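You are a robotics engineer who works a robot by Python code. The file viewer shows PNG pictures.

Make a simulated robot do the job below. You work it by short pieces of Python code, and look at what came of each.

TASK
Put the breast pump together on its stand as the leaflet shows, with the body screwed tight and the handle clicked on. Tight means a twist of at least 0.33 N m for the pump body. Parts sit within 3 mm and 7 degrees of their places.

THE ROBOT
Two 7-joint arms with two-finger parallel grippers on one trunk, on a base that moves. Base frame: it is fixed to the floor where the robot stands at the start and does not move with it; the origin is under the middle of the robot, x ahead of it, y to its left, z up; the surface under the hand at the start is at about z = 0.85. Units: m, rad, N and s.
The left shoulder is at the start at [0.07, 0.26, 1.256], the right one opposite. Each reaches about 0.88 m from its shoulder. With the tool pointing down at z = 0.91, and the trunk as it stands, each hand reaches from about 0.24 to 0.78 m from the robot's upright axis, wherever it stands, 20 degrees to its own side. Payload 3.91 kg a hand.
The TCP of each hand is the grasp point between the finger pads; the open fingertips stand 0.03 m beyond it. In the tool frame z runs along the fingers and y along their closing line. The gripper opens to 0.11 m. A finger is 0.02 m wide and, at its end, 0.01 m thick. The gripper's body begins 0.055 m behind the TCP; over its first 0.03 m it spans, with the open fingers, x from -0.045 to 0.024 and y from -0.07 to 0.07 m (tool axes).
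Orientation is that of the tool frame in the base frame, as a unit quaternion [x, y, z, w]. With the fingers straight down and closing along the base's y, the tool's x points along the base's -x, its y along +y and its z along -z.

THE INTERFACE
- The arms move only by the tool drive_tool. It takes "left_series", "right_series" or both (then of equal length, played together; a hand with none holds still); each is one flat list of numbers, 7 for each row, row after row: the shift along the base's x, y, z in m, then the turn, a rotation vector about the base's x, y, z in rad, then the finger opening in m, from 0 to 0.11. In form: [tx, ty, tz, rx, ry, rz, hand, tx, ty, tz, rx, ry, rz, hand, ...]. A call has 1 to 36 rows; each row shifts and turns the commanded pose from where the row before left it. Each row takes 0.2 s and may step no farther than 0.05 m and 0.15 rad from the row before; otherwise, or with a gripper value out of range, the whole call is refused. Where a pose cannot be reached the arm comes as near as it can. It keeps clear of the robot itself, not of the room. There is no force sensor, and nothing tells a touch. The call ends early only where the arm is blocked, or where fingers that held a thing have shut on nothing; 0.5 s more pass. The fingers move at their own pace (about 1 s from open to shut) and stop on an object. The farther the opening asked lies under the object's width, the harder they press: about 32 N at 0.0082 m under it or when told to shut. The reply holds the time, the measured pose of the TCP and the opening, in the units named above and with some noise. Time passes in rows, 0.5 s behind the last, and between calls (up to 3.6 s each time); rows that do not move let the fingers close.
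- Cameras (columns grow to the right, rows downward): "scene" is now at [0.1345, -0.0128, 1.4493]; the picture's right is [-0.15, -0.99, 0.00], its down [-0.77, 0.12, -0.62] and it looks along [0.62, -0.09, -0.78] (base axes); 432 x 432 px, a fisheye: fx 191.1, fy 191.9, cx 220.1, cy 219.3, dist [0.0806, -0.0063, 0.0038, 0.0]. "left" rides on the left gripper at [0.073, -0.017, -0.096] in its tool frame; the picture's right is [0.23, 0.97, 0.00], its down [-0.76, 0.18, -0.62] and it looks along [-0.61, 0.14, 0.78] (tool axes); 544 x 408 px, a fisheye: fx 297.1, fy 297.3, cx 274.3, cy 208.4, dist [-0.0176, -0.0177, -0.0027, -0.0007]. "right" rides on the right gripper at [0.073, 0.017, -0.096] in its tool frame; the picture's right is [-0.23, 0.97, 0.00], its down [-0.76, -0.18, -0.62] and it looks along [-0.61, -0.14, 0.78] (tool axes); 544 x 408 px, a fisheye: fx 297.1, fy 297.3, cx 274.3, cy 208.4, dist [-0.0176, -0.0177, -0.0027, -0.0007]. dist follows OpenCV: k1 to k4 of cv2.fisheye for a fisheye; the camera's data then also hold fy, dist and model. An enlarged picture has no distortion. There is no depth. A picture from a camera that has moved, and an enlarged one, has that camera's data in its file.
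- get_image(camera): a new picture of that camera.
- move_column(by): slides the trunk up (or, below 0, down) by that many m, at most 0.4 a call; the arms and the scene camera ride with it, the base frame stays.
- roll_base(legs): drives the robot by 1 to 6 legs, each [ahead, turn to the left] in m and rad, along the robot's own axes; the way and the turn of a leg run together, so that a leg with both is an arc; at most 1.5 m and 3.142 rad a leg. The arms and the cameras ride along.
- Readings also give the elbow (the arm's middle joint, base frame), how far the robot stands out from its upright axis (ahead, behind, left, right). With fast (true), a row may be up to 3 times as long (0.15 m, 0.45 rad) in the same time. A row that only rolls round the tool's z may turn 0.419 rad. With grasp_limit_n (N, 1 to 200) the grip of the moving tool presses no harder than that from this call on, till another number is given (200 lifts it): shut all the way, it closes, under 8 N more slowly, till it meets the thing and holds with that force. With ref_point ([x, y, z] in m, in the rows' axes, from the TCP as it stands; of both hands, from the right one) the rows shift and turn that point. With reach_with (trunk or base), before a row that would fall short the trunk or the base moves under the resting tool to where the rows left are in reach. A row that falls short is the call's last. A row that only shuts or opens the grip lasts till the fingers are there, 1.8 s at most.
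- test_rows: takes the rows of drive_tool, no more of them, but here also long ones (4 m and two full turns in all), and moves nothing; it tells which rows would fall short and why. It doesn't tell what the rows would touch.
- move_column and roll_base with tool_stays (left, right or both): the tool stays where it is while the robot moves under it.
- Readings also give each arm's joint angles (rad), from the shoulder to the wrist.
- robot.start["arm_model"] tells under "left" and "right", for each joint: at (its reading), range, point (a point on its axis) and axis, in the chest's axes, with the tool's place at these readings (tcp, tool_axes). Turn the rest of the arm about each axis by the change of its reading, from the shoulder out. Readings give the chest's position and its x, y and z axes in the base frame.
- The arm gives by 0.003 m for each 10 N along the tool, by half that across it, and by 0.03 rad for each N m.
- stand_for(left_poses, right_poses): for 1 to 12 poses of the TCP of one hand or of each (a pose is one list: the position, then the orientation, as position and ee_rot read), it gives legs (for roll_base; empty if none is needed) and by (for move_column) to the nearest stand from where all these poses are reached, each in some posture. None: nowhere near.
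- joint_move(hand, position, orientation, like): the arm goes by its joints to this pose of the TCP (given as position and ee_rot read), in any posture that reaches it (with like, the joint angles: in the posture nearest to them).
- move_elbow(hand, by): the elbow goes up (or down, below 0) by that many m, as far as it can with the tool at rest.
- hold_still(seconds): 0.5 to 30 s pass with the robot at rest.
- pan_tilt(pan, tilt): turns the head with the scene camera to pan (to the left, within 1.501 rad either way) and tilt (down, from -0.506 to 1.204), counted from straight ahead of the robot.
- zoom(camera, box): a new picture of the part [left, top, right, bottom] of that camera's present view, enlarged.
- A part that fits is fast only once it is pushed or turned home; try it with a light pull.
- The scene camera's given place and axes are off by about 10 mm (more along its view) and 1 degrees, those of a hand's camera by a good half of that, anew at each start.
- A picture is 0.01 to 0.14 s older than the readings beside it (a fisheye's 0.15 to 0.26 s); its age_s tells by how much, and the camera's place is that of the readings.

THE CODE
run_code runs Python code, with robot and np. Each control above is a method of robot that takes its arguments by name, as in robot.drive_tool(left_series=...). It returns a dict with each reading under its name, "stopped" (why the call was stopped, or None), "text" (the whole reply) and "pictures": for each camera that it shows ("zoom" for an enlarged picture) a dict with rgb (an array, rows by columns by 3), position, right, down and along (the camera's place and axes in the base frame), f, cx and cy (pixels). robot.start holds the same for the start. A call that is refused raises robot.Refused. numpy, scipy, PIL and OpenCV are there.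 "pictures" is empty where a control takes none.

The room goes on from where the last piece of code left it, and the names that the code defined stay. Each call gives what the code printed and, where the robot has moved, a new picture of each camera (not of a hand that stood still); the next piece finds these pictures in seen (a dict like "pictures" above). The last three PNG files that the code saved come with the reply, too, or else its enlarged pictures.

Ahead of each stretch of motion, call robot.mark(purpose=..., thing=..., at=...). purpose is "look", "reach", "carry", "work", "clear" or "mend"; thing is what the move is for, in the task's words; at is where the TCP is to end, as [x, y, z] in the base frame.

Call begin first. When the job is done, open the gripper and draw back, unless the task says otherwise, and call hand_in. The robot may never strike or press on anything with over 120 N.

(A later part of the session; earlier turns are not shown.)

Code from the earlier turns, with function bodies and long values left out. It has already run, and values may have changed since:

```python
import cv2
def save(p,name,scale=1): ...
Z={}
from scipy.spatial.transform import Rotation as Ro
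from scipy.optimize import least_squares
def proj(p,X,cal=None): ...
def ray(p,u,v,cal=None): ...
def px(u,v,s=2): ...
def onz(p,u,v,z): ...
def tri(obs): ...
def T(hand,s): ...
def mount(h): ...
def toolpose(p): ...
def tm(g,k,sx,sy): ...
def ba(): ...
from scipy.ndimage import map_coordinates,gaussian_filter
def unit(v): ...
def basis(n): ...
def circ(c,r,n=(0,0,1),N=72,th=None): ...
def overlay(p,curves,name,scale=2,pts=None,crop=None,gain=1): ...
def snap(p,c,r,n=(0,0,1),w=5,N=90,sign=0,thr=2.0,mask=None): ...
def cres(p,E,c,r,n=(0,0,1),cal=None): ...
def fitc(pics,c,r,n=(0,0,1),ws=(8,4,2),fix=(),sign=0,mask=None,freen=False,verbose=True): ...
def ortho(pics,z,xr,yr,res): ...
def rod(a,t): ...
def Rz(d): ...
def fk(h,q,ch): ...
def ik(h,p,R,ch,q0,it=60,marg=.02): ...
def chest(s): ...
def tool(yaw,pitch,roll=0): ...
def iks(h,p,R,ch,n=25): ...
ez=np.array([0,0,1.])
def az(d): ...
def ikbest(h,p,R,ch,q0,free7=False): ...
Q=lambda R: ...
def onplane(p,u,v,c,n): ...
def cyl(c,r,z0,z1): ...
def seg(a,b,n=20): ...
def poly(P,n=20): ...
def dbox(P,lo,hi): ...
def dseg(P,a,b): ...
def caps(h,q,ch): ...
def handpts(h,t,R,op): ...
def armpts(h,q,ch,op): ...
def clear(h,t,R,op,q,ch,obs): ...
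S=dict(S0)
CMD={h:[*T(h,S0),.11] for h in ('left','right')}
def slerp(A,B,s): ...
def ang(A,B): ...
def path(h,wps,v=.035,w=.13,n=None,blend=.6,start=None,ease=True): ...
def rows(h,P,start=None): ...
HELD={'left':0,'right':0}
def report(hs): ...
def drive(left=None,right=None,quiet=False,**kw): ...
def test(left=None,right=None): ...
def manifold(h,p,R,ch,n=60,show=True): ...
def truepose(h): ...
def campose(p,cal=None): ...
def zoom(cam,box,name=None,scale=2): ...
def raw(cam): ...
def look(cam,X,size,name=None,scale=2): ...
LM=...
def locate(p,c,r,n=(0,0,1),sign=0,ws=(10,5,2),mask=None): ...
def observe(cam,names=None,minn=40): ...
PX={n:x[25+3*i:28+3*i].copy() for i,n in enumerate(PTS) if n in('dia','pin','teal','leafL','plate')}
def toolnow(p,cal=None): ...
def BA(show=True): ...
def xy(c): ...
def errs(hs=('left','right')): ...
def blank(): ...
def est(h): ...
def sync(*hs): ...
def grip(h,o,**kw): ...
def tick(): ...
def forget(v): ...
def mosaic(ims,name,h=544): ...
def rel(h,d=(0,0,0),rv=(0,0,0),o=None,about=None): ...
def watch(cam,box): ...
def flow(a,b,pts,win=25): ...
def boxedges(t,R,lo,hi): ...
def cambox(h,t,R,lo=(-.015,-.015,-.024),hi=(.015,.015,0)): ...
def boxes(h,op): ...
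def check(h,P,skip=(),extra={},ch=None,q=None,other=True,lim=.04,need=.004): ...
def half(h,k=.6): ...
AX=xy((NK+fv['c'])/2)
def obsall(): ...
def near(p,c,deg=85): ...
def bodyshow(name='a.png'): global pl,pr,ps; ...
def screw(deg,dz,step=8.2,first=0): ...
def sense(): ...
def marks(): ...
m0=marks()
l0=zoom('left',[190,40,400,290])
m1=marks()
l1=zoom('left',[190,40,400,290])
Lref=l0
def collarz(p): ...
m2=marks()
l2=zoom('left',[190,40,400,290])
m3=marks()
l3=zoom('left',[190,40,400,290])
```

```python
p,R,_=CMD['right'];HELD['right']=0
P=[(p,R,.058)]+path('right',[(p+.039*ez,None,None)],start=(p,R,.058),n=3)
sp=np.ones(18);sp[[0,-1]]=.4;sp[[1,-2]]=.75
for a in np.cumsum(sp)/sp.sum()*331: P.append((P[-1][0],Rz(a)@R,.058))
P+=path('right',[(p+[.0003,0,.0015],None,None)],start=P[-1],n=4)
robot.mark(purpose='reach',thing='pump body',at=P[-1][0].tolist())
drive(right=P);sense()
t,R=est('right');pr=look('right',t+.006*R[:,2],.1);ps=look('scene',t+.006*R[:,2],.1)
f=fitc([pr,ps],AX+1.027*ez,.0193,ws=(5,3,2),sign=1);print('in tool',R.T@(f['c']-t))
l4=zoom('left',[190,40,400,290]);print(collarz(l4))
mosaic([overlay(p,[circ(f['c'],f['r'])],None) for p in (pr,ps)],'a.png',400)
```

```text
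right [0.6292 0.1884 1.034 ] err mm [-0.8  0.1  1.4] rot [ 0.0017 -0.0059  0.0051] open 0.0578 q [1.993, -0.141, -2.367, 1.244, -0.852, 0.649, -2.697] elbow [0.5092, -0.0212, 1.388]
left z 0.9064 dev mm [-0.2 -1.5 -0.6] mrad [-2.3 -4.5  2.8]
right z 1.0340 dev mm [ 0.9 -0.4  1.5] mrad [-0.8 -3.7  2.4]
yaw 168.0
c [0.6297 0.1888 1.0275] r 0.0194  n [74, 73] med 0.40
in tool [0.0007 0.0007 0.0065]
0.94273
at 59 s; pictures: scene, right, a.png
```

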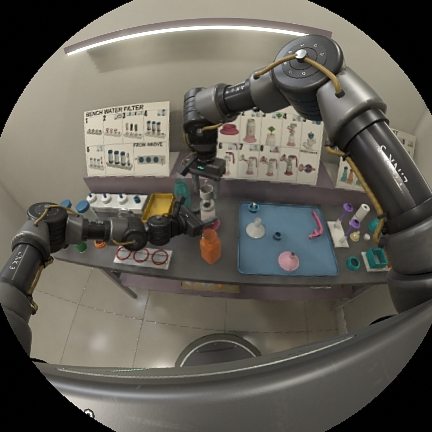

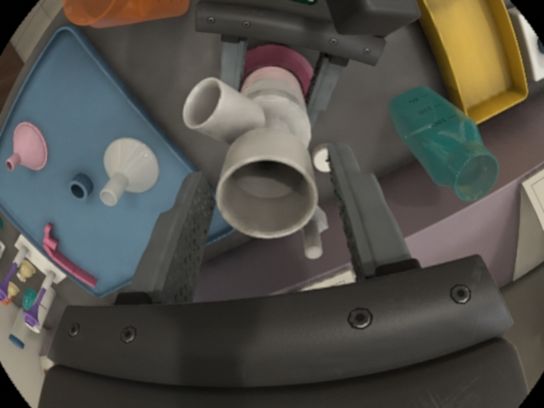

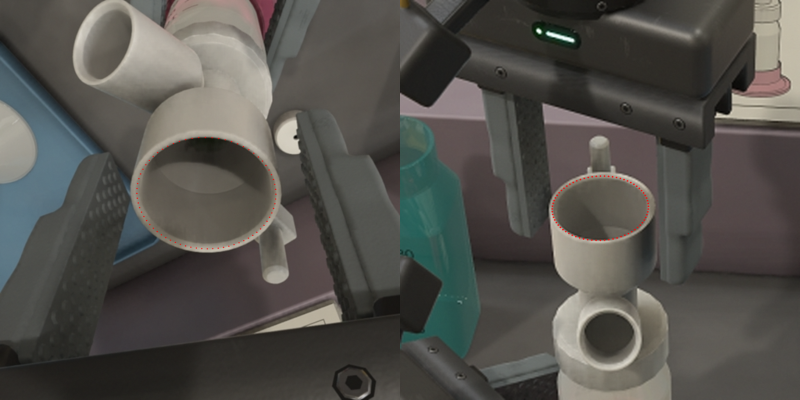

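```python
def screw(deg,dz,step=8.2,first=0,off=(.0006,.0002,0)):
    n=int(np.ceil(abs(deg)/step));p,R,o=CMD['right'];c=p+R@off;P=[]
    for k in range(1,n+1):
        M=Rz(-deg*k/n);P.append((c+M@(p-c)+ez*(dz*k/n+first*min(1,k/2)),M@R,o))
    return P
robot.mark(purpose='work',thing='pump body',at=(AX+1.031*ez).tolist())
grip('right',.03,grasp_limit_n=200,quiet=True);HELD['right']=.042
drive(right=screw(125,-.0014));sense()
m4=marks();l5=zoom('left',[190,40,400,290]);print(collarz(l5),S['left_opening']);mosaic([m4['rgb'],l5['rgb']],'a.png',380)
```

```text
right [0.6292 0.1894 1.0338] err mm [0.3 1.  2.6] rot [-0.0028 -0.0006  0.0031] open 0.042 q [1.827, -0.075, -1.995, 1.098, -1.288, 0.428, -0.792] elbow [0.5334, -0.0347, 1.3407]
left z 0.9065 dev mm [-0.8 -1.5 -0.5] mrad [-1.  -6.7  1.4]
right z 1.0327 dev mm [1.6 0.1 1.1] mrad [-1.7 -0.8  2.1]
yaw 43.0
0.94152 0.0508
at 63 s; pictures: scene, right, a.png
```

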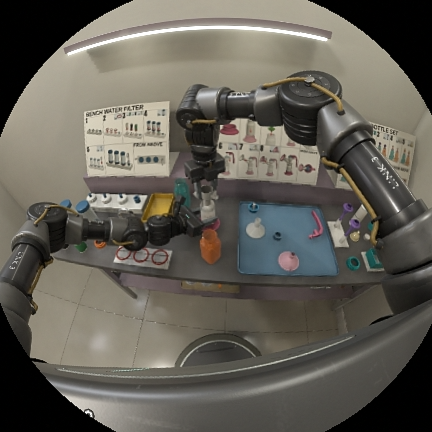

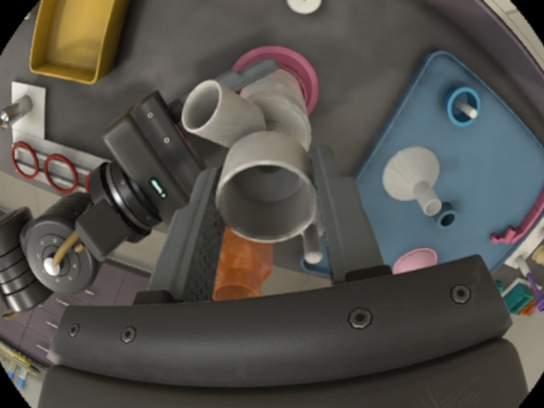

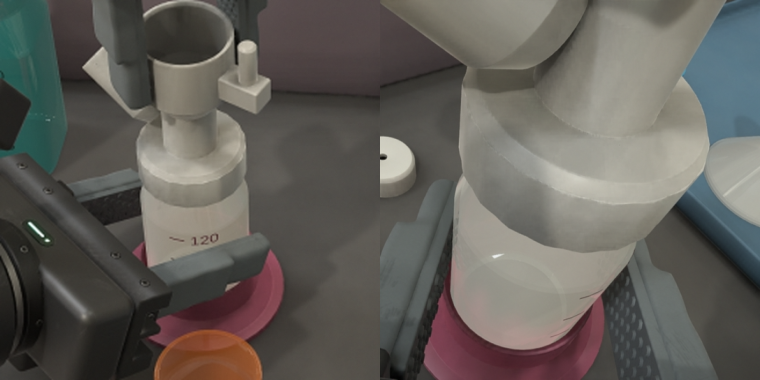

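```python
drive(right=screw(95,-.001));sense()
m5=marks();l6=zoom('left',[190,40,400,290]);print(collarz(l6),S['left_opening']);mosaic([m5['rgb'],l6['rgb']],'a.png',380)
```

```text
right [0.6296 0.1887 1.0326] err mm [ 0.3 -0.5  2.4] rot [-0.0012  0.001   0.0008] open 0.042 q [1.836, -0.079, -2.018, 1.107, -1.265, 0.44, 0.883] elbow [0.532, -0.0301, 1.3425]
left z 0.9068 dev mm [-0.8 -1.5 -0.1] mrad [-3.9 -4.3  1.1]
right z 1.0317 dev mm [ 0.7 -0.3  1.4] mrad [-2.4  1.5  0.7]
yaw -52.0
0.94001 0.0508
at 66 s; pictures: scene, right, a.png
```

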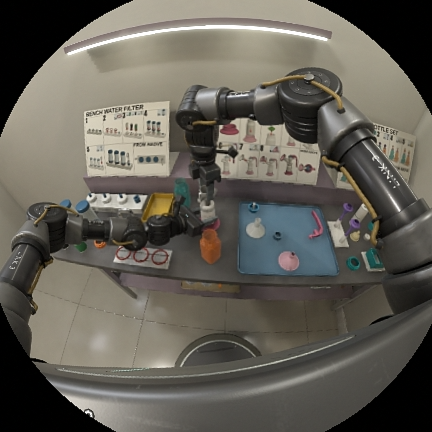

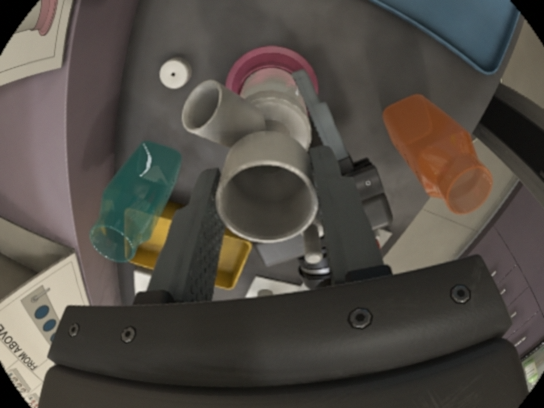

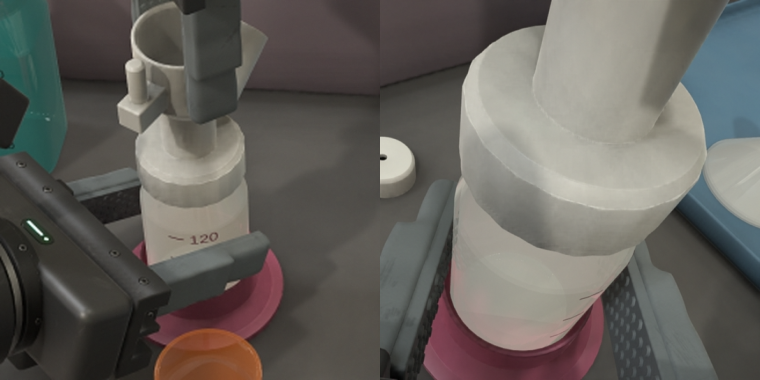

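```python
drive(right=screw(50,-.0004));sense()
m6=marks();l7=zoom('left',[190,40,400,290]);print(collarz(l7),S['left_opening']);mosaic([m6['rgb'],l7['rgb']],'a.png',380)
```

```text
right [0.6301 0.1889 1.0321] err mm [ 0.3 -0.3  2.3] rot [ 0.0001 -0.002  -0.0003] open 0.042 q [1.834, -0.082, -2.018, 1.1, -1.269, 0.44, 1.752] elbow [0.5336, -0.0281, 1.3426]
left z 0.9068 dev mm [-0.  -1.5 -0.3] mrad [-7.1  1.8 -0.1]
right z 1.0310 dev mm [0.6 0.3 0.6] mrad [-1.6 -0.   0.5]
yaw -102.0
0.93943 0.0508
at 68 s; pictures: scene, right, a.png
```

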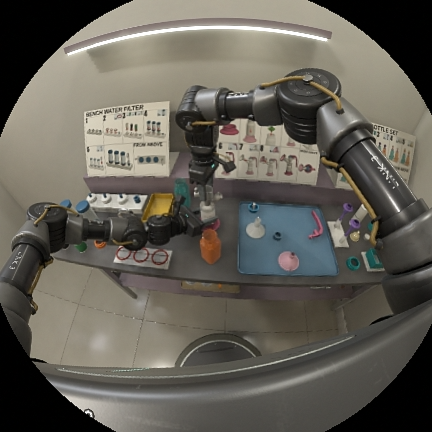

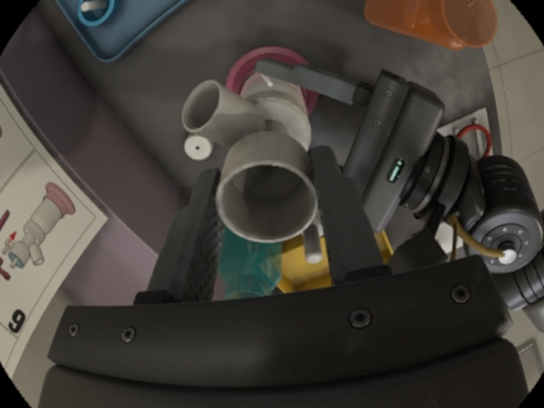

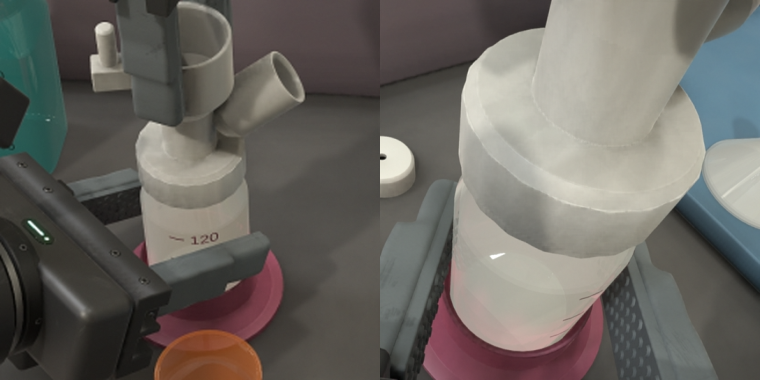

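```python
drive(right=screw(42,-.0008));sense()
m7=marks();l8=zoom('left',[190,40,400,290]);print(collarz(l8),S['left_opening']);mosaic([m7['rgb'],l8['rgb']],'a.png',380)
```

```text
right [0.6301 0.1882 1.0301] err mm [ 0.  -0.6  1.1] rot [ 0.0015 -0.0023  0.0019] open 0.042 q [1.847, -0.08, -2.044, 1.117, -1.237, 0.457, 2.505] elbow [0.5318, -0.0321, 1.3424]
left z 0.9068 dev mm [ 0.1 -2.  -0.4] mrad [-2.3  2.9 -0.3]
right z 1.0305 dev mm [ 1.2 -0.2  1.5] mrad [ 1.6 -0.1  2.5]
yaw -144.0
0.93895 0.0508
at 70 s; pictures: scene, right, a.png
```

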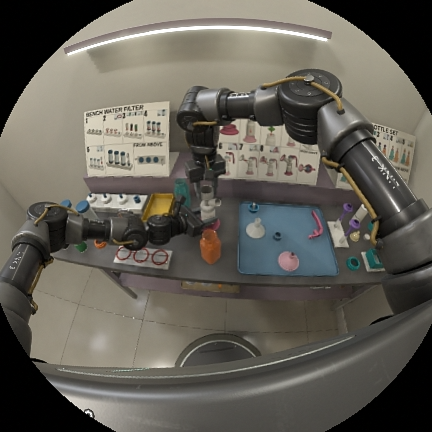

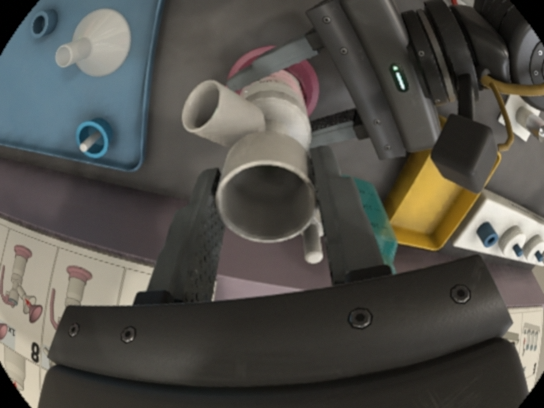

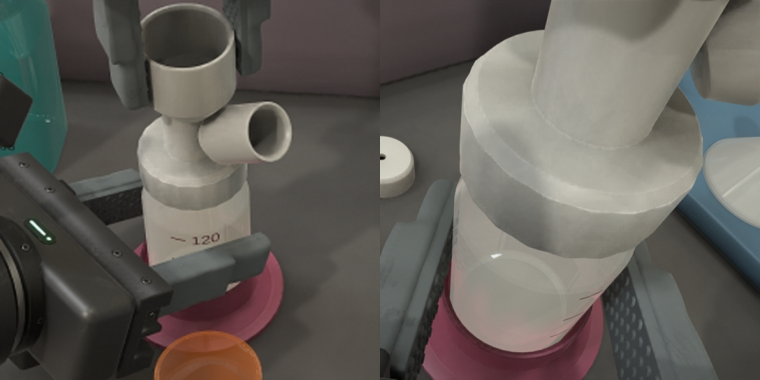

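```python
grip('left',.06,quiet=True)
drive(right=screw(-33,0,first=.0018));sense()
m8=marks();l9=zoom('left',[190,40,400,290]);mosaic([m8['rgb'],l9['rgb']],'a.png',380)
```

```text
right [0.6308 0.1885 1.033 ] err mm [ 0.9 -0.6  2.2] rot [0.0022 0.0017 0.0011] open 0.042 q [1.888, -0.094, -2.135, 1.15, -1.141, 0.525, 1.988] elbow [0.5272, -0.0289, 1.361]
left z 0.9068 dev mm [-0.8 -0.4 -0.3] mrad [-2.4 -6.   1.4]
right z 1.0320 dev mm [ 0.9 -0.3  0.7] mrad [ 0.5 -0.5 -0.3]
yaw -111.0
at 72 s; pictures: scene, right, left, a.png
```

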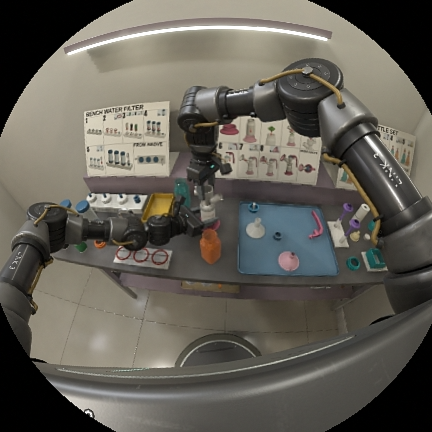

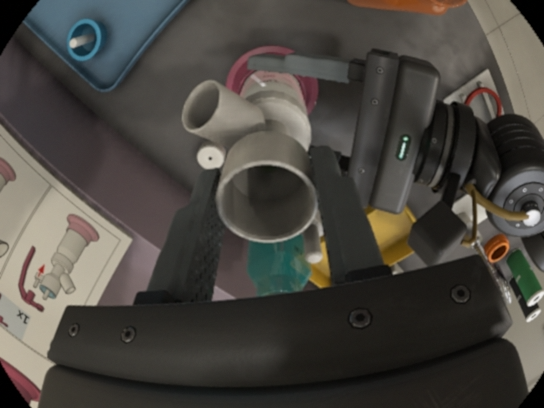

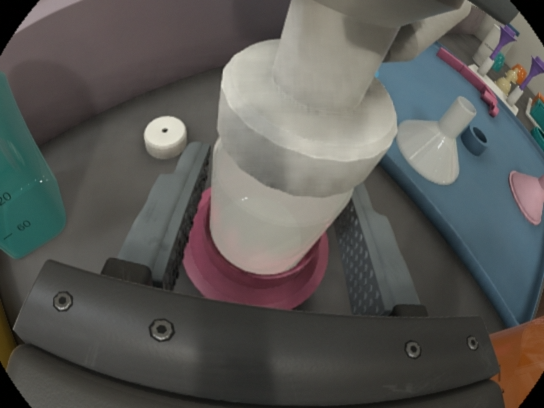

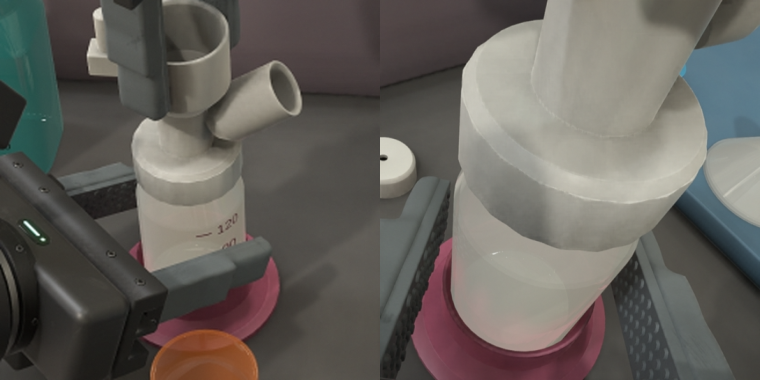

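```python
P=screw(-107,0,step=8.3);P[-2]=(P[-2][0]-.001*ez,)+P[-2][1:];P[-1]=(P[-1][0]-.002*ez,)+P[-1][1:]
drive(right=P,quiet=True)
drive(left=[(CMD['left'][0]+[-.0003,-.0007,0],CMD['left'][1],.06),(CMD['left'][0]+[-.0003,-.0007,0],CMD['left'][1],.04)],grasp_limit_n=18,quiet=True);sense()
Lref=l10=zoom('left',[190,40,400,290]);print(collarz(l10));W0=raw('left')
r0=look('right',AX+.91*ez,.1)
drive(right=screw(85,-.001));sense()
m9=marks();l11=zoom('left',[190,40,400,290]);print(collarz(l11),S['left_opening']);r1=look('right',AX+.91*ez,.1)
mosaic([m9['rgb'],l11['rgb'],r0['rgb'],r1['rgb']],'a.png',380)
```

```text
left z 0.9065 dev mm [-0.5 -1.5 -0.6] mrad [-1.9 -5.7  1. ]
right z 1.0303 dev mm [0.9 0.1 1.4] mrad [-5.3  2.7  1.1]
yaw -4.0
0.93765
right [0.6298 0.189  1.0292] err mm [ 0.1 -0.2  1.4] rot [0.0014 0.0025 0.008 ] open 0.042 q [1.848, -0.084, -2.054, 1.115, -1.229, 0.469, 1.539] elbow [0.531, -0.0297, 1.3438]
left z 0.9065 dev mm [ 0.1 -1.4 -0.7] mrad [-0.9 -0.1 -3.1]
right z 1.0301 dev mm [-0.1  0.4  2.4] mrad [-0.2  5.7  8.5]
yaw -89.0
0.93682 0.0507
at 79 s; pictures: scene, right, left, a.png
```

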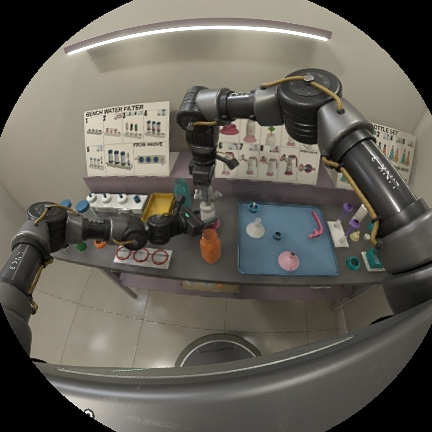

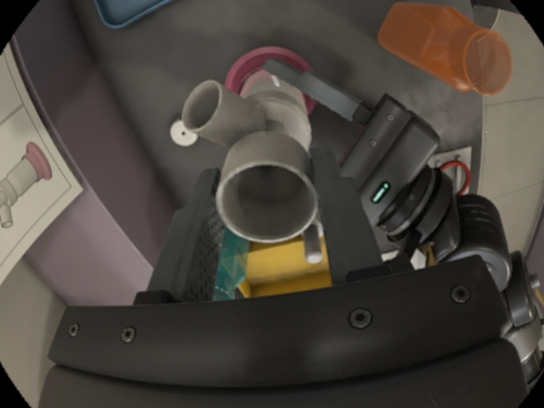

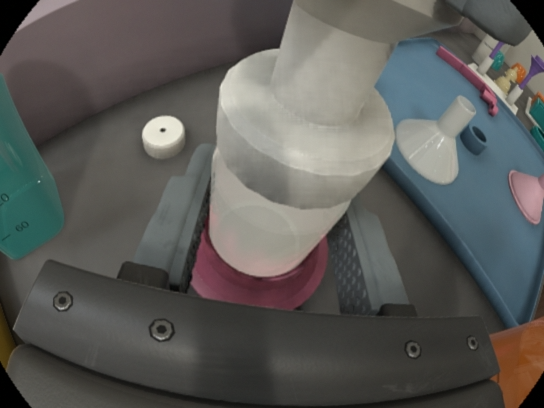

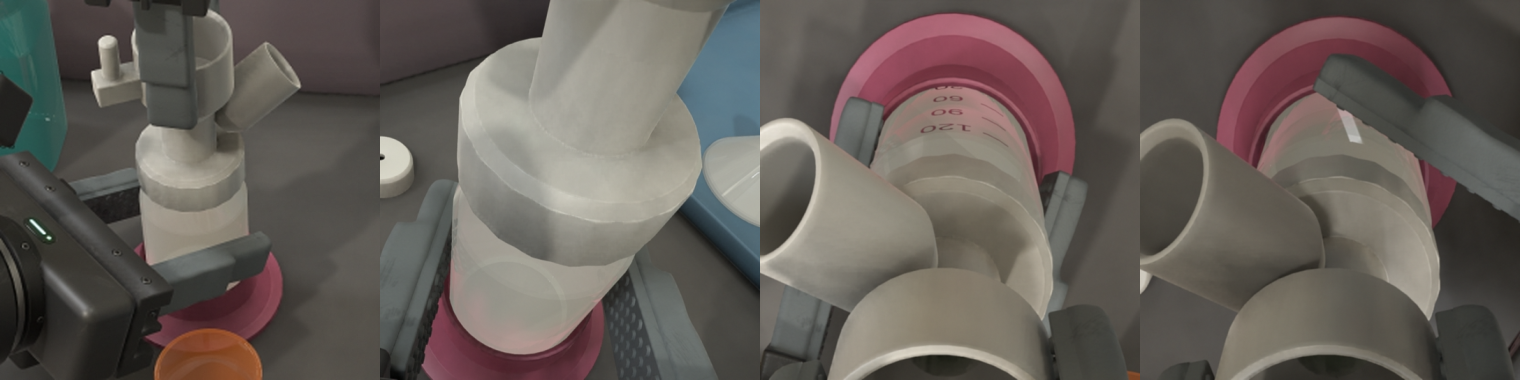

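```python
drive(right=screw(14,0,step=4));sense()
l12=zoom('left',[190,40,400,290]);print(collarz(l12),S['left_opening']);r2=look('right',AX+.91*ez,.1);errs(['right'])
mosaic([l12['rgb'],r2['rgb']],'a.png',380)
```

```text
right [0.6291 0.1903 1.0296] err mm [-0.7  1.1  1.8] rot [0.0004 0.0008 0.0131] open 0.0424 q [1.847, -0.084, -2.051, 1.121, -1.229, 0.461, 1.784] elbow [0.5336, -0.0281, 1.3459]
left z 0.9065 dev mm [-0.1 -1.3 -0.6] mrad [ -3.2   0.3 -17.7]
right z 1.0293 dev mm [-0.3  0.4  1.3] mrad [ 0.4  1.6 14.3]
yaw -103.0
0.9368 0.0507
right vis [-0.3, 0.4, 1.3] [0.4, 1.6, 14.3] cam [0.0, 0.0, 1.1] [0.7, 1.6, 11.7] read [-0.7, 1.1, 1.8] [0.4, 0.8, 13.1] fk [-2.1, 0.8, 1.8] [1.4, -0.6, 14.4]
at 80 s; pictures: scene, right, a.png
```

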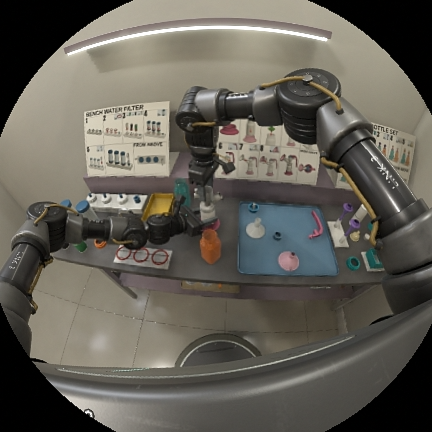

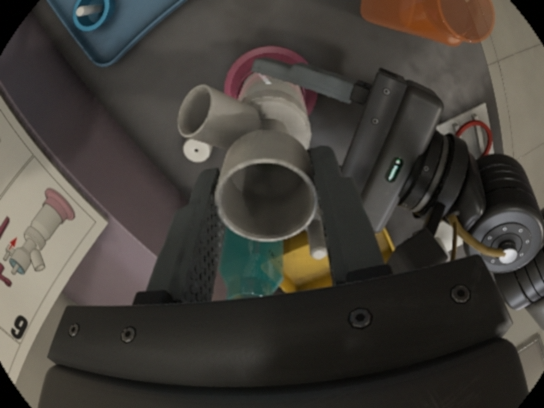

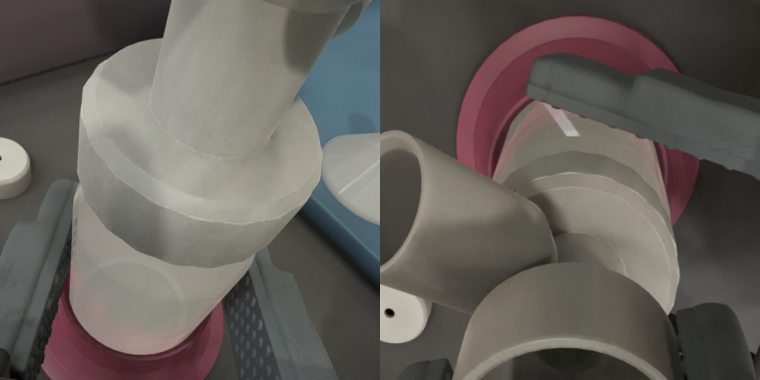

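```python
drive(right=screw(7,0,step=2.5));sense()
l13=zoom('left',[190,40,400,290]);print(collarz(l13),S['left_opening']);r3=look('right',AX+.91*ez,.1);errs()
mosaic([l13['rgb'],r3['rgb']],'a.png',380)
```

```text
right [0.6297 0.1898 1.0295] err mm [-0.2  0.7  1.7] rot [0.0043 0.0057 0.0109] open 0.0415 q [1.833, -0.08, -2.025, 1.101, -1.257, 0.449, 1.885] elbow [0.5336, -0.0309, 1.3395]
left z 0.9065 dev mm [ 0.2 -1.5 -0.5] mrad [ -1.8   2.6 -10.3]
right z 1.0288 dev mm [ 1.3 -1.   0.5] mrad [1.7 6.5 9.2]
yaw -110.0
0.93679 0.0507
left vis [0.2, -1.5, -0.5] [-1.8, 2.6, -10.3] cam [1.0, -1.3, -0.2] [-3.7, 4.2, -9.2] read [-0.4, -1.1, 0.7] [-0.8, 5.8, -9.0] fk [-0.7, -1.8, 0.4] [-2.2, 4.1, -10.1]
right vis [1.3, -1.0, 0.5] [1.7, 6.5, 9.2] cam [1.1, -1.2, 0.7] [1.8, 6.8, 8.1] read [-0.2, 0.7, 1.7] [4.3, 5.7, 10.9] fk [-1.0, 0.1, 1.8] [3.7, 5.0, 9.2]
at 81 s; pictures: scene, right, a.png
```

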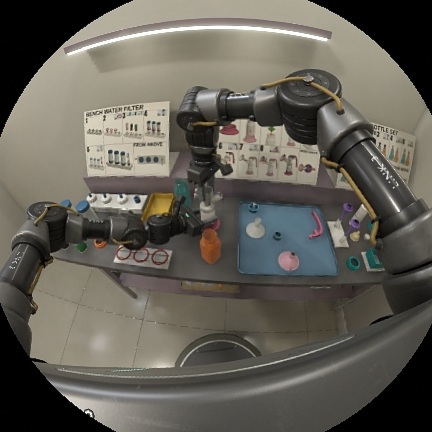

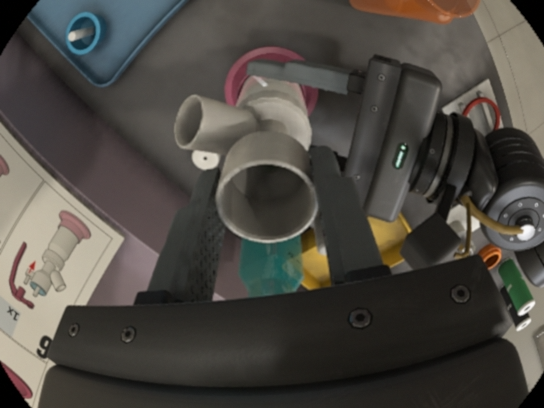

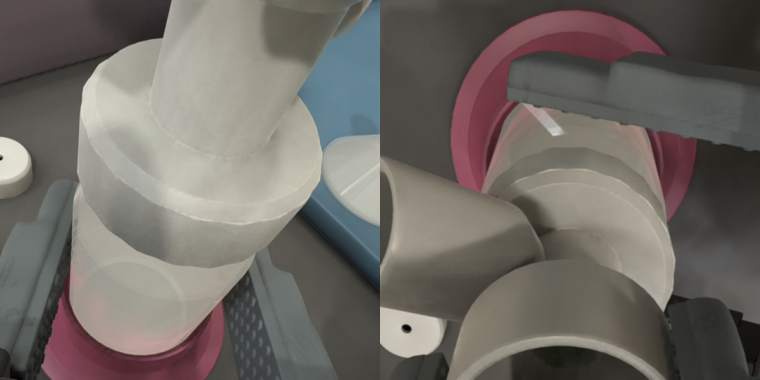

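```python
r=drive(right=screw(15,0,step=3));sense();print(r['text'][:300])
l14=zoom('left',[190,40,400,290]);print(collarz(l14),S['left_opening']);r4=look('right',AX+1.01*ez,.1);errs()
mosaic([l14['rgb'],r4['rgb'],look('scene',AX+.99*ez,.12)['rgb']],'a.png',380)
```

```text
right [0.6301 0.1901 1.0295] err mm [0.1 1.1 1.7] rot [-0.001  -0.0007  0.0139] open 0.041 q [1.843, -0.087, -2.049, 1.108, -1.239, 0.463, 2.154] elbow [0.5304, -0.0303, 1.342]
left z 0.9065 dev mm [-0.3 -1.2 -0.4] mrad [ -2.7  -0.3 -15.6]
right z 1.0289 dev mm [0.7 0.  0.9] mrad [-3.1  1.1 15. ]
yaw -125.0
time_s: 82.6
left_position: [0.6198, 0.196, 0.9072]
left_ee_rot: [0.787, -0.262, 0.53, 0.177]
left_opening: 0.0513
left_joint angles: [1.29, 0.377, -2.089, 1.578, 0.29, -0.271, -1.754]
left_elbow: [0.3118, 0.5039, 1.1411]
right_position: [0.6301, 0.1901, 1.0295]
right_ee_rot: [-0.468, 0.884, -0.002,
0.93825 0.0513
left vis [-0.3, -1.2, -0.4] [-2.7, -0.3, -15.6] cam [-0.5, -1.8, 0.2] [-4.9, 0.6, -16.0] read [-0.7, -0.8, 0.6] [-3.0, 2.5, -15.0] fk [-0.4, -0.2, 0.3] [-2.8, -0.7, -13.8]
right vis [0.7, 0.0, 0.9] [-3.1, 1.1, 15.0] cam [0.7, 0.2, 0.6] [-2.5, 1.6, 15.2] read [0.1, 1.1, 1.7] [-1.0, -0.7, 13.9] fk [-1.1, 0.4, 1.1] [-1.7, 0.8, 16.3]
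at 83 s; pictures: scene, right, a.png
```

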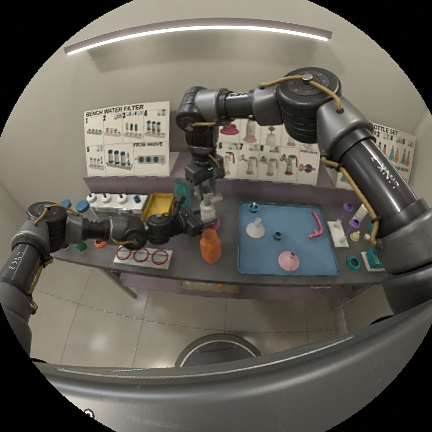

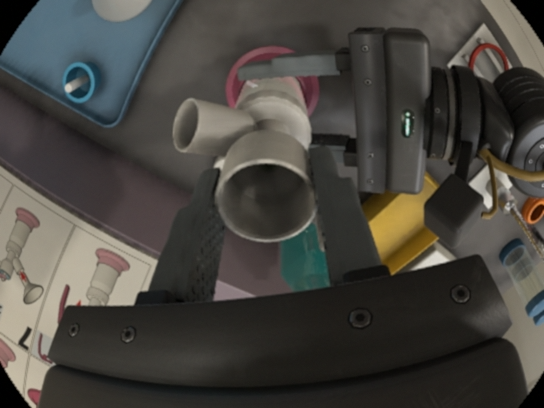

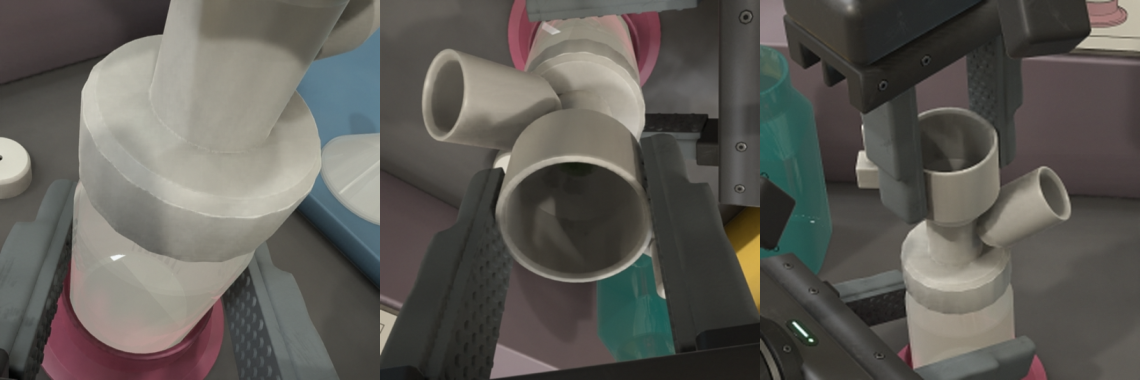

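```python
t,R=est('right');ps=look('scene',AX+1.0*ez,.12)
f=fitc([r4,ps],AX+1.0225*ez,.0193,ws=(6,3,2),sign=1);CT=f['c'].copy()
def portpose(CT,a): return CT+.0445*az(a)-.0291*ez,az(a)*np.cos(np.radians(30))+.5*ez
c,n=portpose(CT,-80);fp=fitc([r4,ps],c,.0106,n=n,sign=1,ws=(10,5,2));d=fp['c']-CT;PA=np.degrees(np.arctan2(d[1],d[0]));print('port az',PA,np.hypot(*d[:2]),d[2])
for cam in ('right','scene'):
    z=locate(look(cam,LM['stand_foot']['c'],.11),LM['stand_foot']['c'],LM['stand_foot']['r'],ws=(5,3,2));print('stand moved',cam,(z[0]-LM['stand_foot']['c'])*1e3,len(z[1]),z[2])
HP={}
for n,a,b,c,d in [('tipO',(155,59),(538,896),(303,60),(879,1051)),('tipI',(138,70),(560,884),(283,62),(895,1047)),('kneeO',(267,166),(424,753),(392,183),(819,964)),('kneeI',(244,175),(457,736),(364,187),(838,961)),('elbO',(364,293),(327,561),(461,326),(756,853)),('elbI',(328,294),(375,554),(424,321),(781,855))]:
    X,e=tri([(Z['s_body'],px(*a)),(Z['r_handle'],px(*b)),(Z['s_body2'],px(*c)),(Z['r_handle2'],px(*d))]);HP[n]=X;print(n,X,(e*1e3).round(1))
X,e=tri([(Z['s_body'],px(200,474)),(Z['r_handle'],px(553,249)),(Z['s_body2'],px(265,458)),(Z['r_body'],px(803,967))]);print('ring',X,e)
hp=[Z['s_body'],Z['r_handle'],Z['s_body2'],Z['r_body']]
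fr=fitc(hp,X,.0046,n=[-.8,-.6,0],sign=1,ws=(3,2),freen=True)
save(Z['r_handle3'],'a.png')
```

```text
c [0.6323 0.1904 1.0197] r 0.0203  n [67, 35] med 0.33
c [0.6404 0.1449 0.9907] r 0.0113  n [70, 72] med 0.37
port az -79.93019098977372 0.04620011247673134 -0.029041797556409565
stand moved right [-1.3857 -0.3466 -0.365 ] 55 0.1639180326886019
stand moved scene [-0.9421 -0.5848 -0.8589] 50 0.15366115380205664
tipO [ 0.7778 -0.2293  0.8688] [1.  0.2 0.9 1.7]
tipI [ 0.7767 -0.2237  0.8664] [1.8 0.5 2.  4.2]
kneeO [ 0.7338 -0.2482  0.8692] [0.5 0.3 0.9 1.6]
kneeI [ 0.732  -0.2409  0.8675] [1.8 0.3 1.3 3.3]
elbO [ 0.6857 -0.2602  0.8697] [0.5 0.3 0.5 0.2]
elbI [ 0.6858 -0.2506  0.8695] [1.1 0.3 0.4 1.6]
ring [ 0.638  -0.2089  0.8616] [0.0008 0.     0.0004 0.0005]
c [ 0.6373 -0.208   0.8631] r 0.0050 [-0.8497 -0.5202 -0.0858] n [57, 21, 54, 50] med 0.40
at 83 s; pictures: a.png
```

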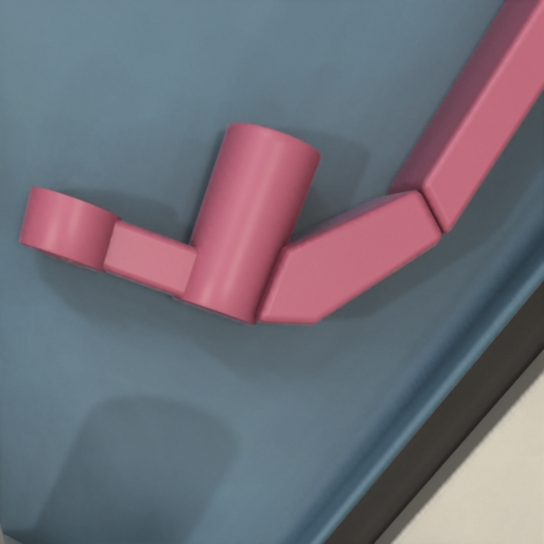

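```python
from scipy.spatial import ConvexHull
def pinkness(p):
    a=gaussian_filter(p['rgb'].astype(float),(.7,.7,0));return (a[...,0]-a[...,1])/(a.sum(-1)/3+20)
def contour(p,thr=.12,seed=None,step=3,fn=pinkness):
    m=cv2.resize(fn(p),None,fx=3,fy=3,interpolation=cv2.INTER_LINEAR)>thr
    cs,_=cv2.findContours(m.astype(np.uint8),cv2.RETR_EXTERNAL,cv2.CHAIN_APPROX_NONE)
    if seed is not None:
        s=tuple(float(v) for v in (proj(p,seed)[0]+.5)*3);cs=[max(cs,key=lambda c:cv2.pointPolygonTest(c,s,True))]
    E=(np.concatenate([c[:,0] for c in cs if len(c)>60])[::step*3]+.5)/3-.5;H,W=p['rgb'].shape[:2]
    return E[(E.min(1)>2)&(E[:,0]<W-3)&(E[:,1]<H-3)]
def sil(p,E,parts):
    d=[]
    for V in parts:
        eq=ConvexHull(proj(p,V)).equations;d.append((E@eq[:,:2].T+eq[:,2]).max(1))
    return np.min(d,0)
def hparts(g):
    rr,r0,r1,rs,s0,s1,b0,b1,bw,hw=g[:10];L=g[10:].reshape(-1,2)  # frame: x=out, y=side, z=up
    cy=lambda u,r,a,b:np.r_[circ([u,0,a],r,N=28),circ([u,0,b],r,N=28)]
    ex=lambda P,w:np.array([[u,s,z] for u,z in P for s in(-w,w)])
    return [cy(-.032,rr,r0,r1),cy(0,rs,s0,s1),ex([(-.026,b0),(-.005,b0),(-.005,b1),(-.026,b1)],bw),ex(L[[0,1,2,3,4]],hw),ex(L[[3,4,5,6]],hw),ex(L[[5,6,7,8]],hw)]
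u0=az(-56);w0=az(-146);HR=np.c_[u0,np.cross(w0,u0),w0];Ht=np.array([.6378,-.2087,.8615])+.032*u0
p3=Z['r_handle3']
L=[onz(p3,u,v,.8695) for u,v in ((257,321),(286,255),(316,323))]+[HP[k] for k in('elbO','elbI','kneeO','kneeI','tipO','tipI')]
L=((np.array(L)-Ht)@HR)[:,[0,2]]
g0=np.r_[.0085,-.008,0,.0085,-.025,.002,-.007,0,.005,.008,L.ravel()]
hp=[Z['s_body'],Z['r_handle'],Z['s_body2'],Z['r_handle2'],p3]
Es=[contour(p,seed=Ht-.012*w0) for p in hp]
def f(x):
    R=Ro.from_rotvec(x[3:6]).as_matrix()@HR;V=[Ht+x[:3]+v@R.T for v in hparts(x[6:])]
    return np.r_[np.concatenate([sil(p,E,V) for p,E in zip(hp,Es)]),(x[6:]-g0)/.001,(x[8]-0)/1e-5]
s=least_squares(f,np.r_[np.zeros(6),g0],loss='soft_l1',x_scale=.001,max_nfev=40)
HG=s.x[6:];Ht=Ht+s.x[:3];HR=Ro.from_rotvec(s.x[3:6]).as_matrix()@HR
print(np.median(abs(s.fun)),Ht,HR,HG[:10],HG[10:].reshape(-1,2),sep='\n')
HV=hparts(HG)
def hcurves(t,R):
    out=[t+HV[0]@R.T,t+HV[1]@R.T,t+circ([-.032,0,0],.005,N=24)@R.T]
    L=HG[10:].reshape(-1,2)[[0,2,3,5,7,8,6,4,1]]
    return out+[t+np.concatenate([poly(np.array([[u,s,z] for u,z in L]),8) for s in(-HG[9],HG[9])])@R.T]
mosaic([overlay(p,hcurves(Ht,HR),None) for p in (Z['r_handle'],p3,Z['s_body2'])],'a.png',500)
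```

```text
0.27743153282291644
[ 0.6516 -0.2379  0.8624]
[[ 0.4257  0.0077 -0.9048]
 [-0.9048  0.0013 -0.4257]
 [-0.0021  1.      0.0075]]
[ 0.009  -0.0083  0.      0.0091 -0.0255  0.     -0.0078 -0.0003  0.0049  0.0083]
[[ 0.0071 -0.0001]
 [ 0.0078 -0.0117]
 [ 0.0178 -0.0027]
 [ 0.0347 -0.0205]
 [ 0.0261 -0.0255]
 [ 0.0453 -0.0685]
 [ 0.0363 -0.0695]
 [ 0.0467 -0.1177]
 [ 0.04   -0.1172]]
at 83 s; pictures: a.png
```

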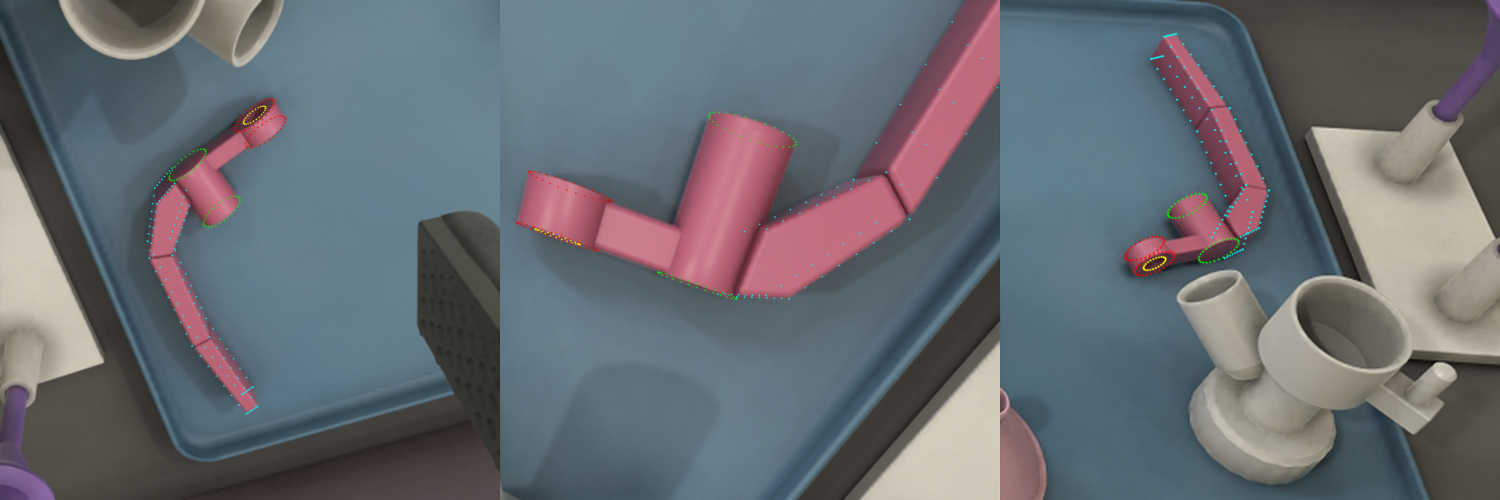

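```python
DI=xy(LM['dia_rim']['c']);print(LM['dia_rim']['c'],PX['dia'])
HELD['right']=0;p,R,_=CMD['right'];R=Rz(2)@R
P0=[(p+.001*ez,R,.03),(p+.001*ez,R,.06)]
PR=path('right',[(p+.047*ez,None,None),(p*.5+(DI+1.1*ez)*.5,tool(-148,90),.04),(DI+[-.008,0,.985],tool(-166,90),.026),(DI+.931*ez,None,None)],start=P0[-1],blend=.4)
check('right',PR,skip=['pump']);test(right=P0+PR)
robot.mark(purpose='clear',thing='pump body',at=(p+.047*ez).tolist())
drive(right=P0,quiet=True)
robot.mark(purpose='reach',thing='diaphragm',at=(DI+.9065*ez).tolist())
drive(right=PR);obsall();errs()
pr=look('right',DI+.878*ez,.07);ps=look('scene',AX+1.005*ez,.11)
fi=fitc([ps],AX+1.022*ez,.0193,ws=(4,3,2),sign=1,fix=(2,3));fo=fitc([ps],AX+1.022*ez,.0215,ws=(4,3,2),sign=-1,fix=(2,3))
mosaic([overlay(pr,[circ(LM['dia_rim']['c'],.0214),circ(DI+.8925*ez,.004,N=20)],None),overlay(ps,[circ(fi['c'],.0193)],None)],'a.png',480)
```

```text
[0.733  0.0267 0.8744] [0.7323 0.0265 0.8923]
right 12 rows; ik err 0.0001 [ 1.68  0.24 -2.16  1.09 -1.11  0.35  2.58] elbow [ 0.58 -0.14  1.28] {'ledge': (0.0326, 'motor', 11), 'other': (0.0117, 'fing1', 0)}
every row is in reach
right [0.7353 0.0259 0.9337] err mm [ 2.3 -0.8  2.7] rot [ 0.0022 -0.0017  0.0024] open 0.0274 q [1.66, 0.251, -2.089, 1.073, -1.166, 0.304, 2.538] elbow [0.5835, -0.1456, 1.274]
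left vis [0.1, -1.3, -0.6] [-2.0, -2.7, -0.2] cam [-0.1, -1.3, -0.8] [-0.8, -3.4, -1.4] read [-0.5, -0.8, 0.5] [-0.6, -2.4, -1.8] fk [-1.1, -1.7, 0.0] [-1.0, -1.9, -3.1]
right vis [1.2, -0.6, 1.0] [0.9, -1.1, 2.1] cam [1.7, 0.6, 0.8] [1.4, -1.5, 3.4] read [2.3, -0.8, 2.7] [2.2, -1.7, 2.4] fk [-0.1, 0.2, 1.4] [-0.9, -3.0, 4.3]
c [0.6303 0.1889 1.022 ] r 0.0193  n [72] med 0.52
c [0.6308 0.1884 1.022 ] r 0.0215  n [90] med 0.11
at 86 s; pictures: scene, right, a.png
```

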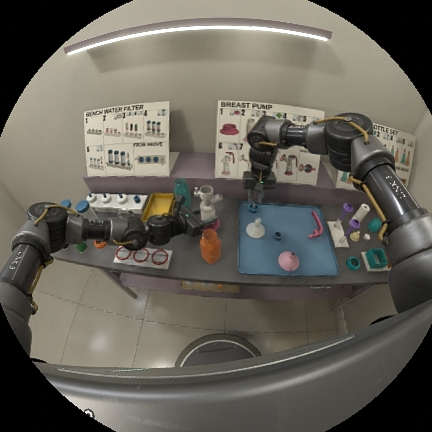

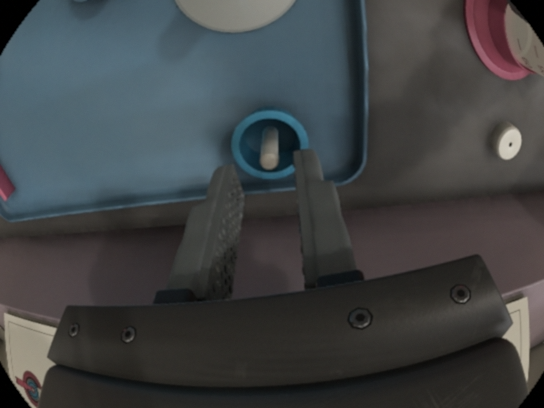

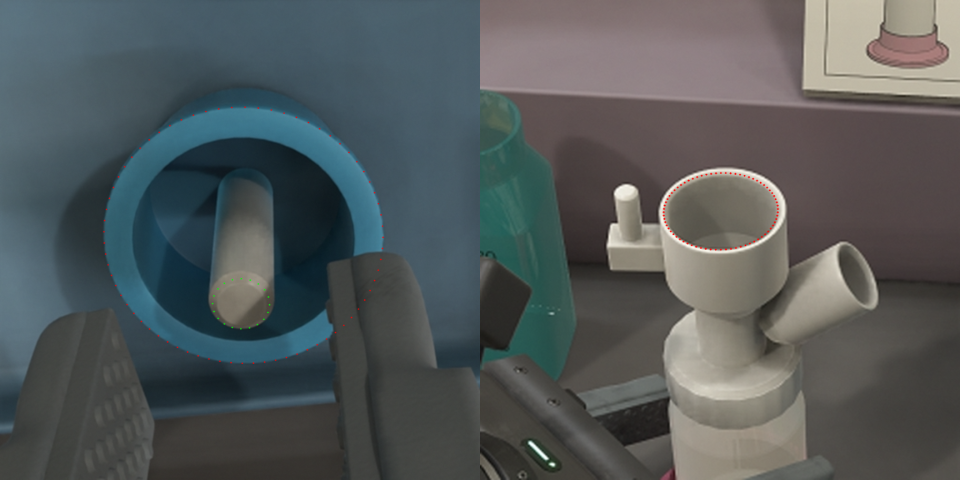

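```python
DI=xy(LM['dia_rim']['c']);CT=fo['c'].copy();half('right',.8)
drive(right=path('right',[(DI+.9068*ez,tool(-166,90),.024)],n=3),quiet=True)
observe('right',['dia_rim','cap','shield_rim']);BA(False);t,R=est('right');d=R.T@(LM['dia_rim']['c']-t);print('in tool',d);assert abs(d[:2]).max()<.002
grip('right',0);HELD['right']=.008;LM['dia_rim']['live']=False
PR=path('right',[(DI+[-.004,0,.97],None,None),(DI*.65+xy(CT)*.35+1.075*ez,tool(-140,90),None),(xy(CT)+1.112*ez,tool(-104,90),None),(xy(CT)+1.083*ez,tool(-100,90),None)],blend=.4)
check('right',PR,skip=['pump'])
print([round(float(np.linalg.norm(xy(p-CT))),3) for p,_,_ in PR],[round(p[2]-.0535,3) for p,_,_ in PR])
assert all(p[2]-.0535>1.027 or np.linalg.norm(xy(p-CT))>.085 for p,_,_ in PR)
robot.mark(purpose='carry',thing='diaphragm',at=(xy(CT)+1.056*ez).tolist())
drive(right=PR);obsall();errs()
t,R=est('right');v=t+R@[d[0],0,d[2]]
pr=look('right',v-.01*ez,.075);ps=look('scene',CT+.01*ez,.1)
f=fitc([pr,ps],v,.0214,ws=(8,4,2),fix=(3,));fo=fitc([pr,ps],CT,.0215,ws=(4,3,2),sign=-1,fix=(3,))
mosaic([overlay(p,[circ(f['c'],.0214),circ(fo['c'],.0215)],None) for p in (pr,ps)],'a.png')
```

```text
right dia_rim:no [-1.   0.2 -0.6] n30 m0.22; cap:no
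in tool [-0.0006 -0.0015  0.0306]
right [0.7323 0.029  0.9052] err mm [-0.7  2.3 -1.6] rot [ 0.0002 -0.002  -0.0038] open 0.008 q [1.609, 0.243, -2.087, 1.045, -1.138, 0.276, 2.538] elbow [0.5837, -0.1436, 1.2568]
right 13 rows; ik err 0.0002 [ 2.01 -0.11 -2.2   1.16 -1.1   0.66  1.82] elbow [ 0.51 -0.03  1.4 ] {'ledge': (0.0299, 'motor', 0), 'table': (0.0381, 'hand', 0)}
[0.191, 0.189, 0.18, 0.163, 0.146, 0.127, 0.104, 0.079, 0.054, 0.029, 0.008, 0.0, 0.0] [np.float64(0.869), np.float64(0.897), np.float64(0.929), np.float64(0.958), np.float64(0.987), np.float64(1.013), np.float64(1.028), np.float64(1.035), np.float64(1.042), np.float64(1.05), np.float64(1.05), np.float64(1.04), np.float64(1.029)]
right [0.628  0.1878 1.0818] err mm [-2.8 -0.6 -1.2] rot [ 0.0059  0.0023 -0.0024] open 0.0079 q [1.988, -0.093, -2.142, 1.166, -1.155, 0.618, 1.798] elbow [0.5153, -0.0341, 1.3963]
left vis [-0.0, -1.2, -0.8] [-2.4, -2.9, -0.5] cam [-0.2, -0.9, -0.8] [-1.6, -3.3, -1.4] read [-0.7, -0.5, 0.5] [-1.6, -2.0, -0.3] fk [-1.1, -1.4, -0.3] [-1.3, -2.0, -3.1]
right vis [-1.3, -2.0, -3.0] [3.7, -0.3, -1.1] cam [-2.1, -1.5, -3.1] [4.5, 1.5, -0.3] read [-2.8, -0.6, -1.2] [5.9, 2.3, -2.4] fk [-3.0, -0.1, -1.5] [5.3, 1.7, 0.2]
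c [0.6296 0.1872 1.0493] r 0.0214  n [56, 29] med 0.18
c [0.631  0.1886 1.0212] r 0.0215  n [7, 60] med 0.26
at 91 s; pictures: scene, right, a.png
```

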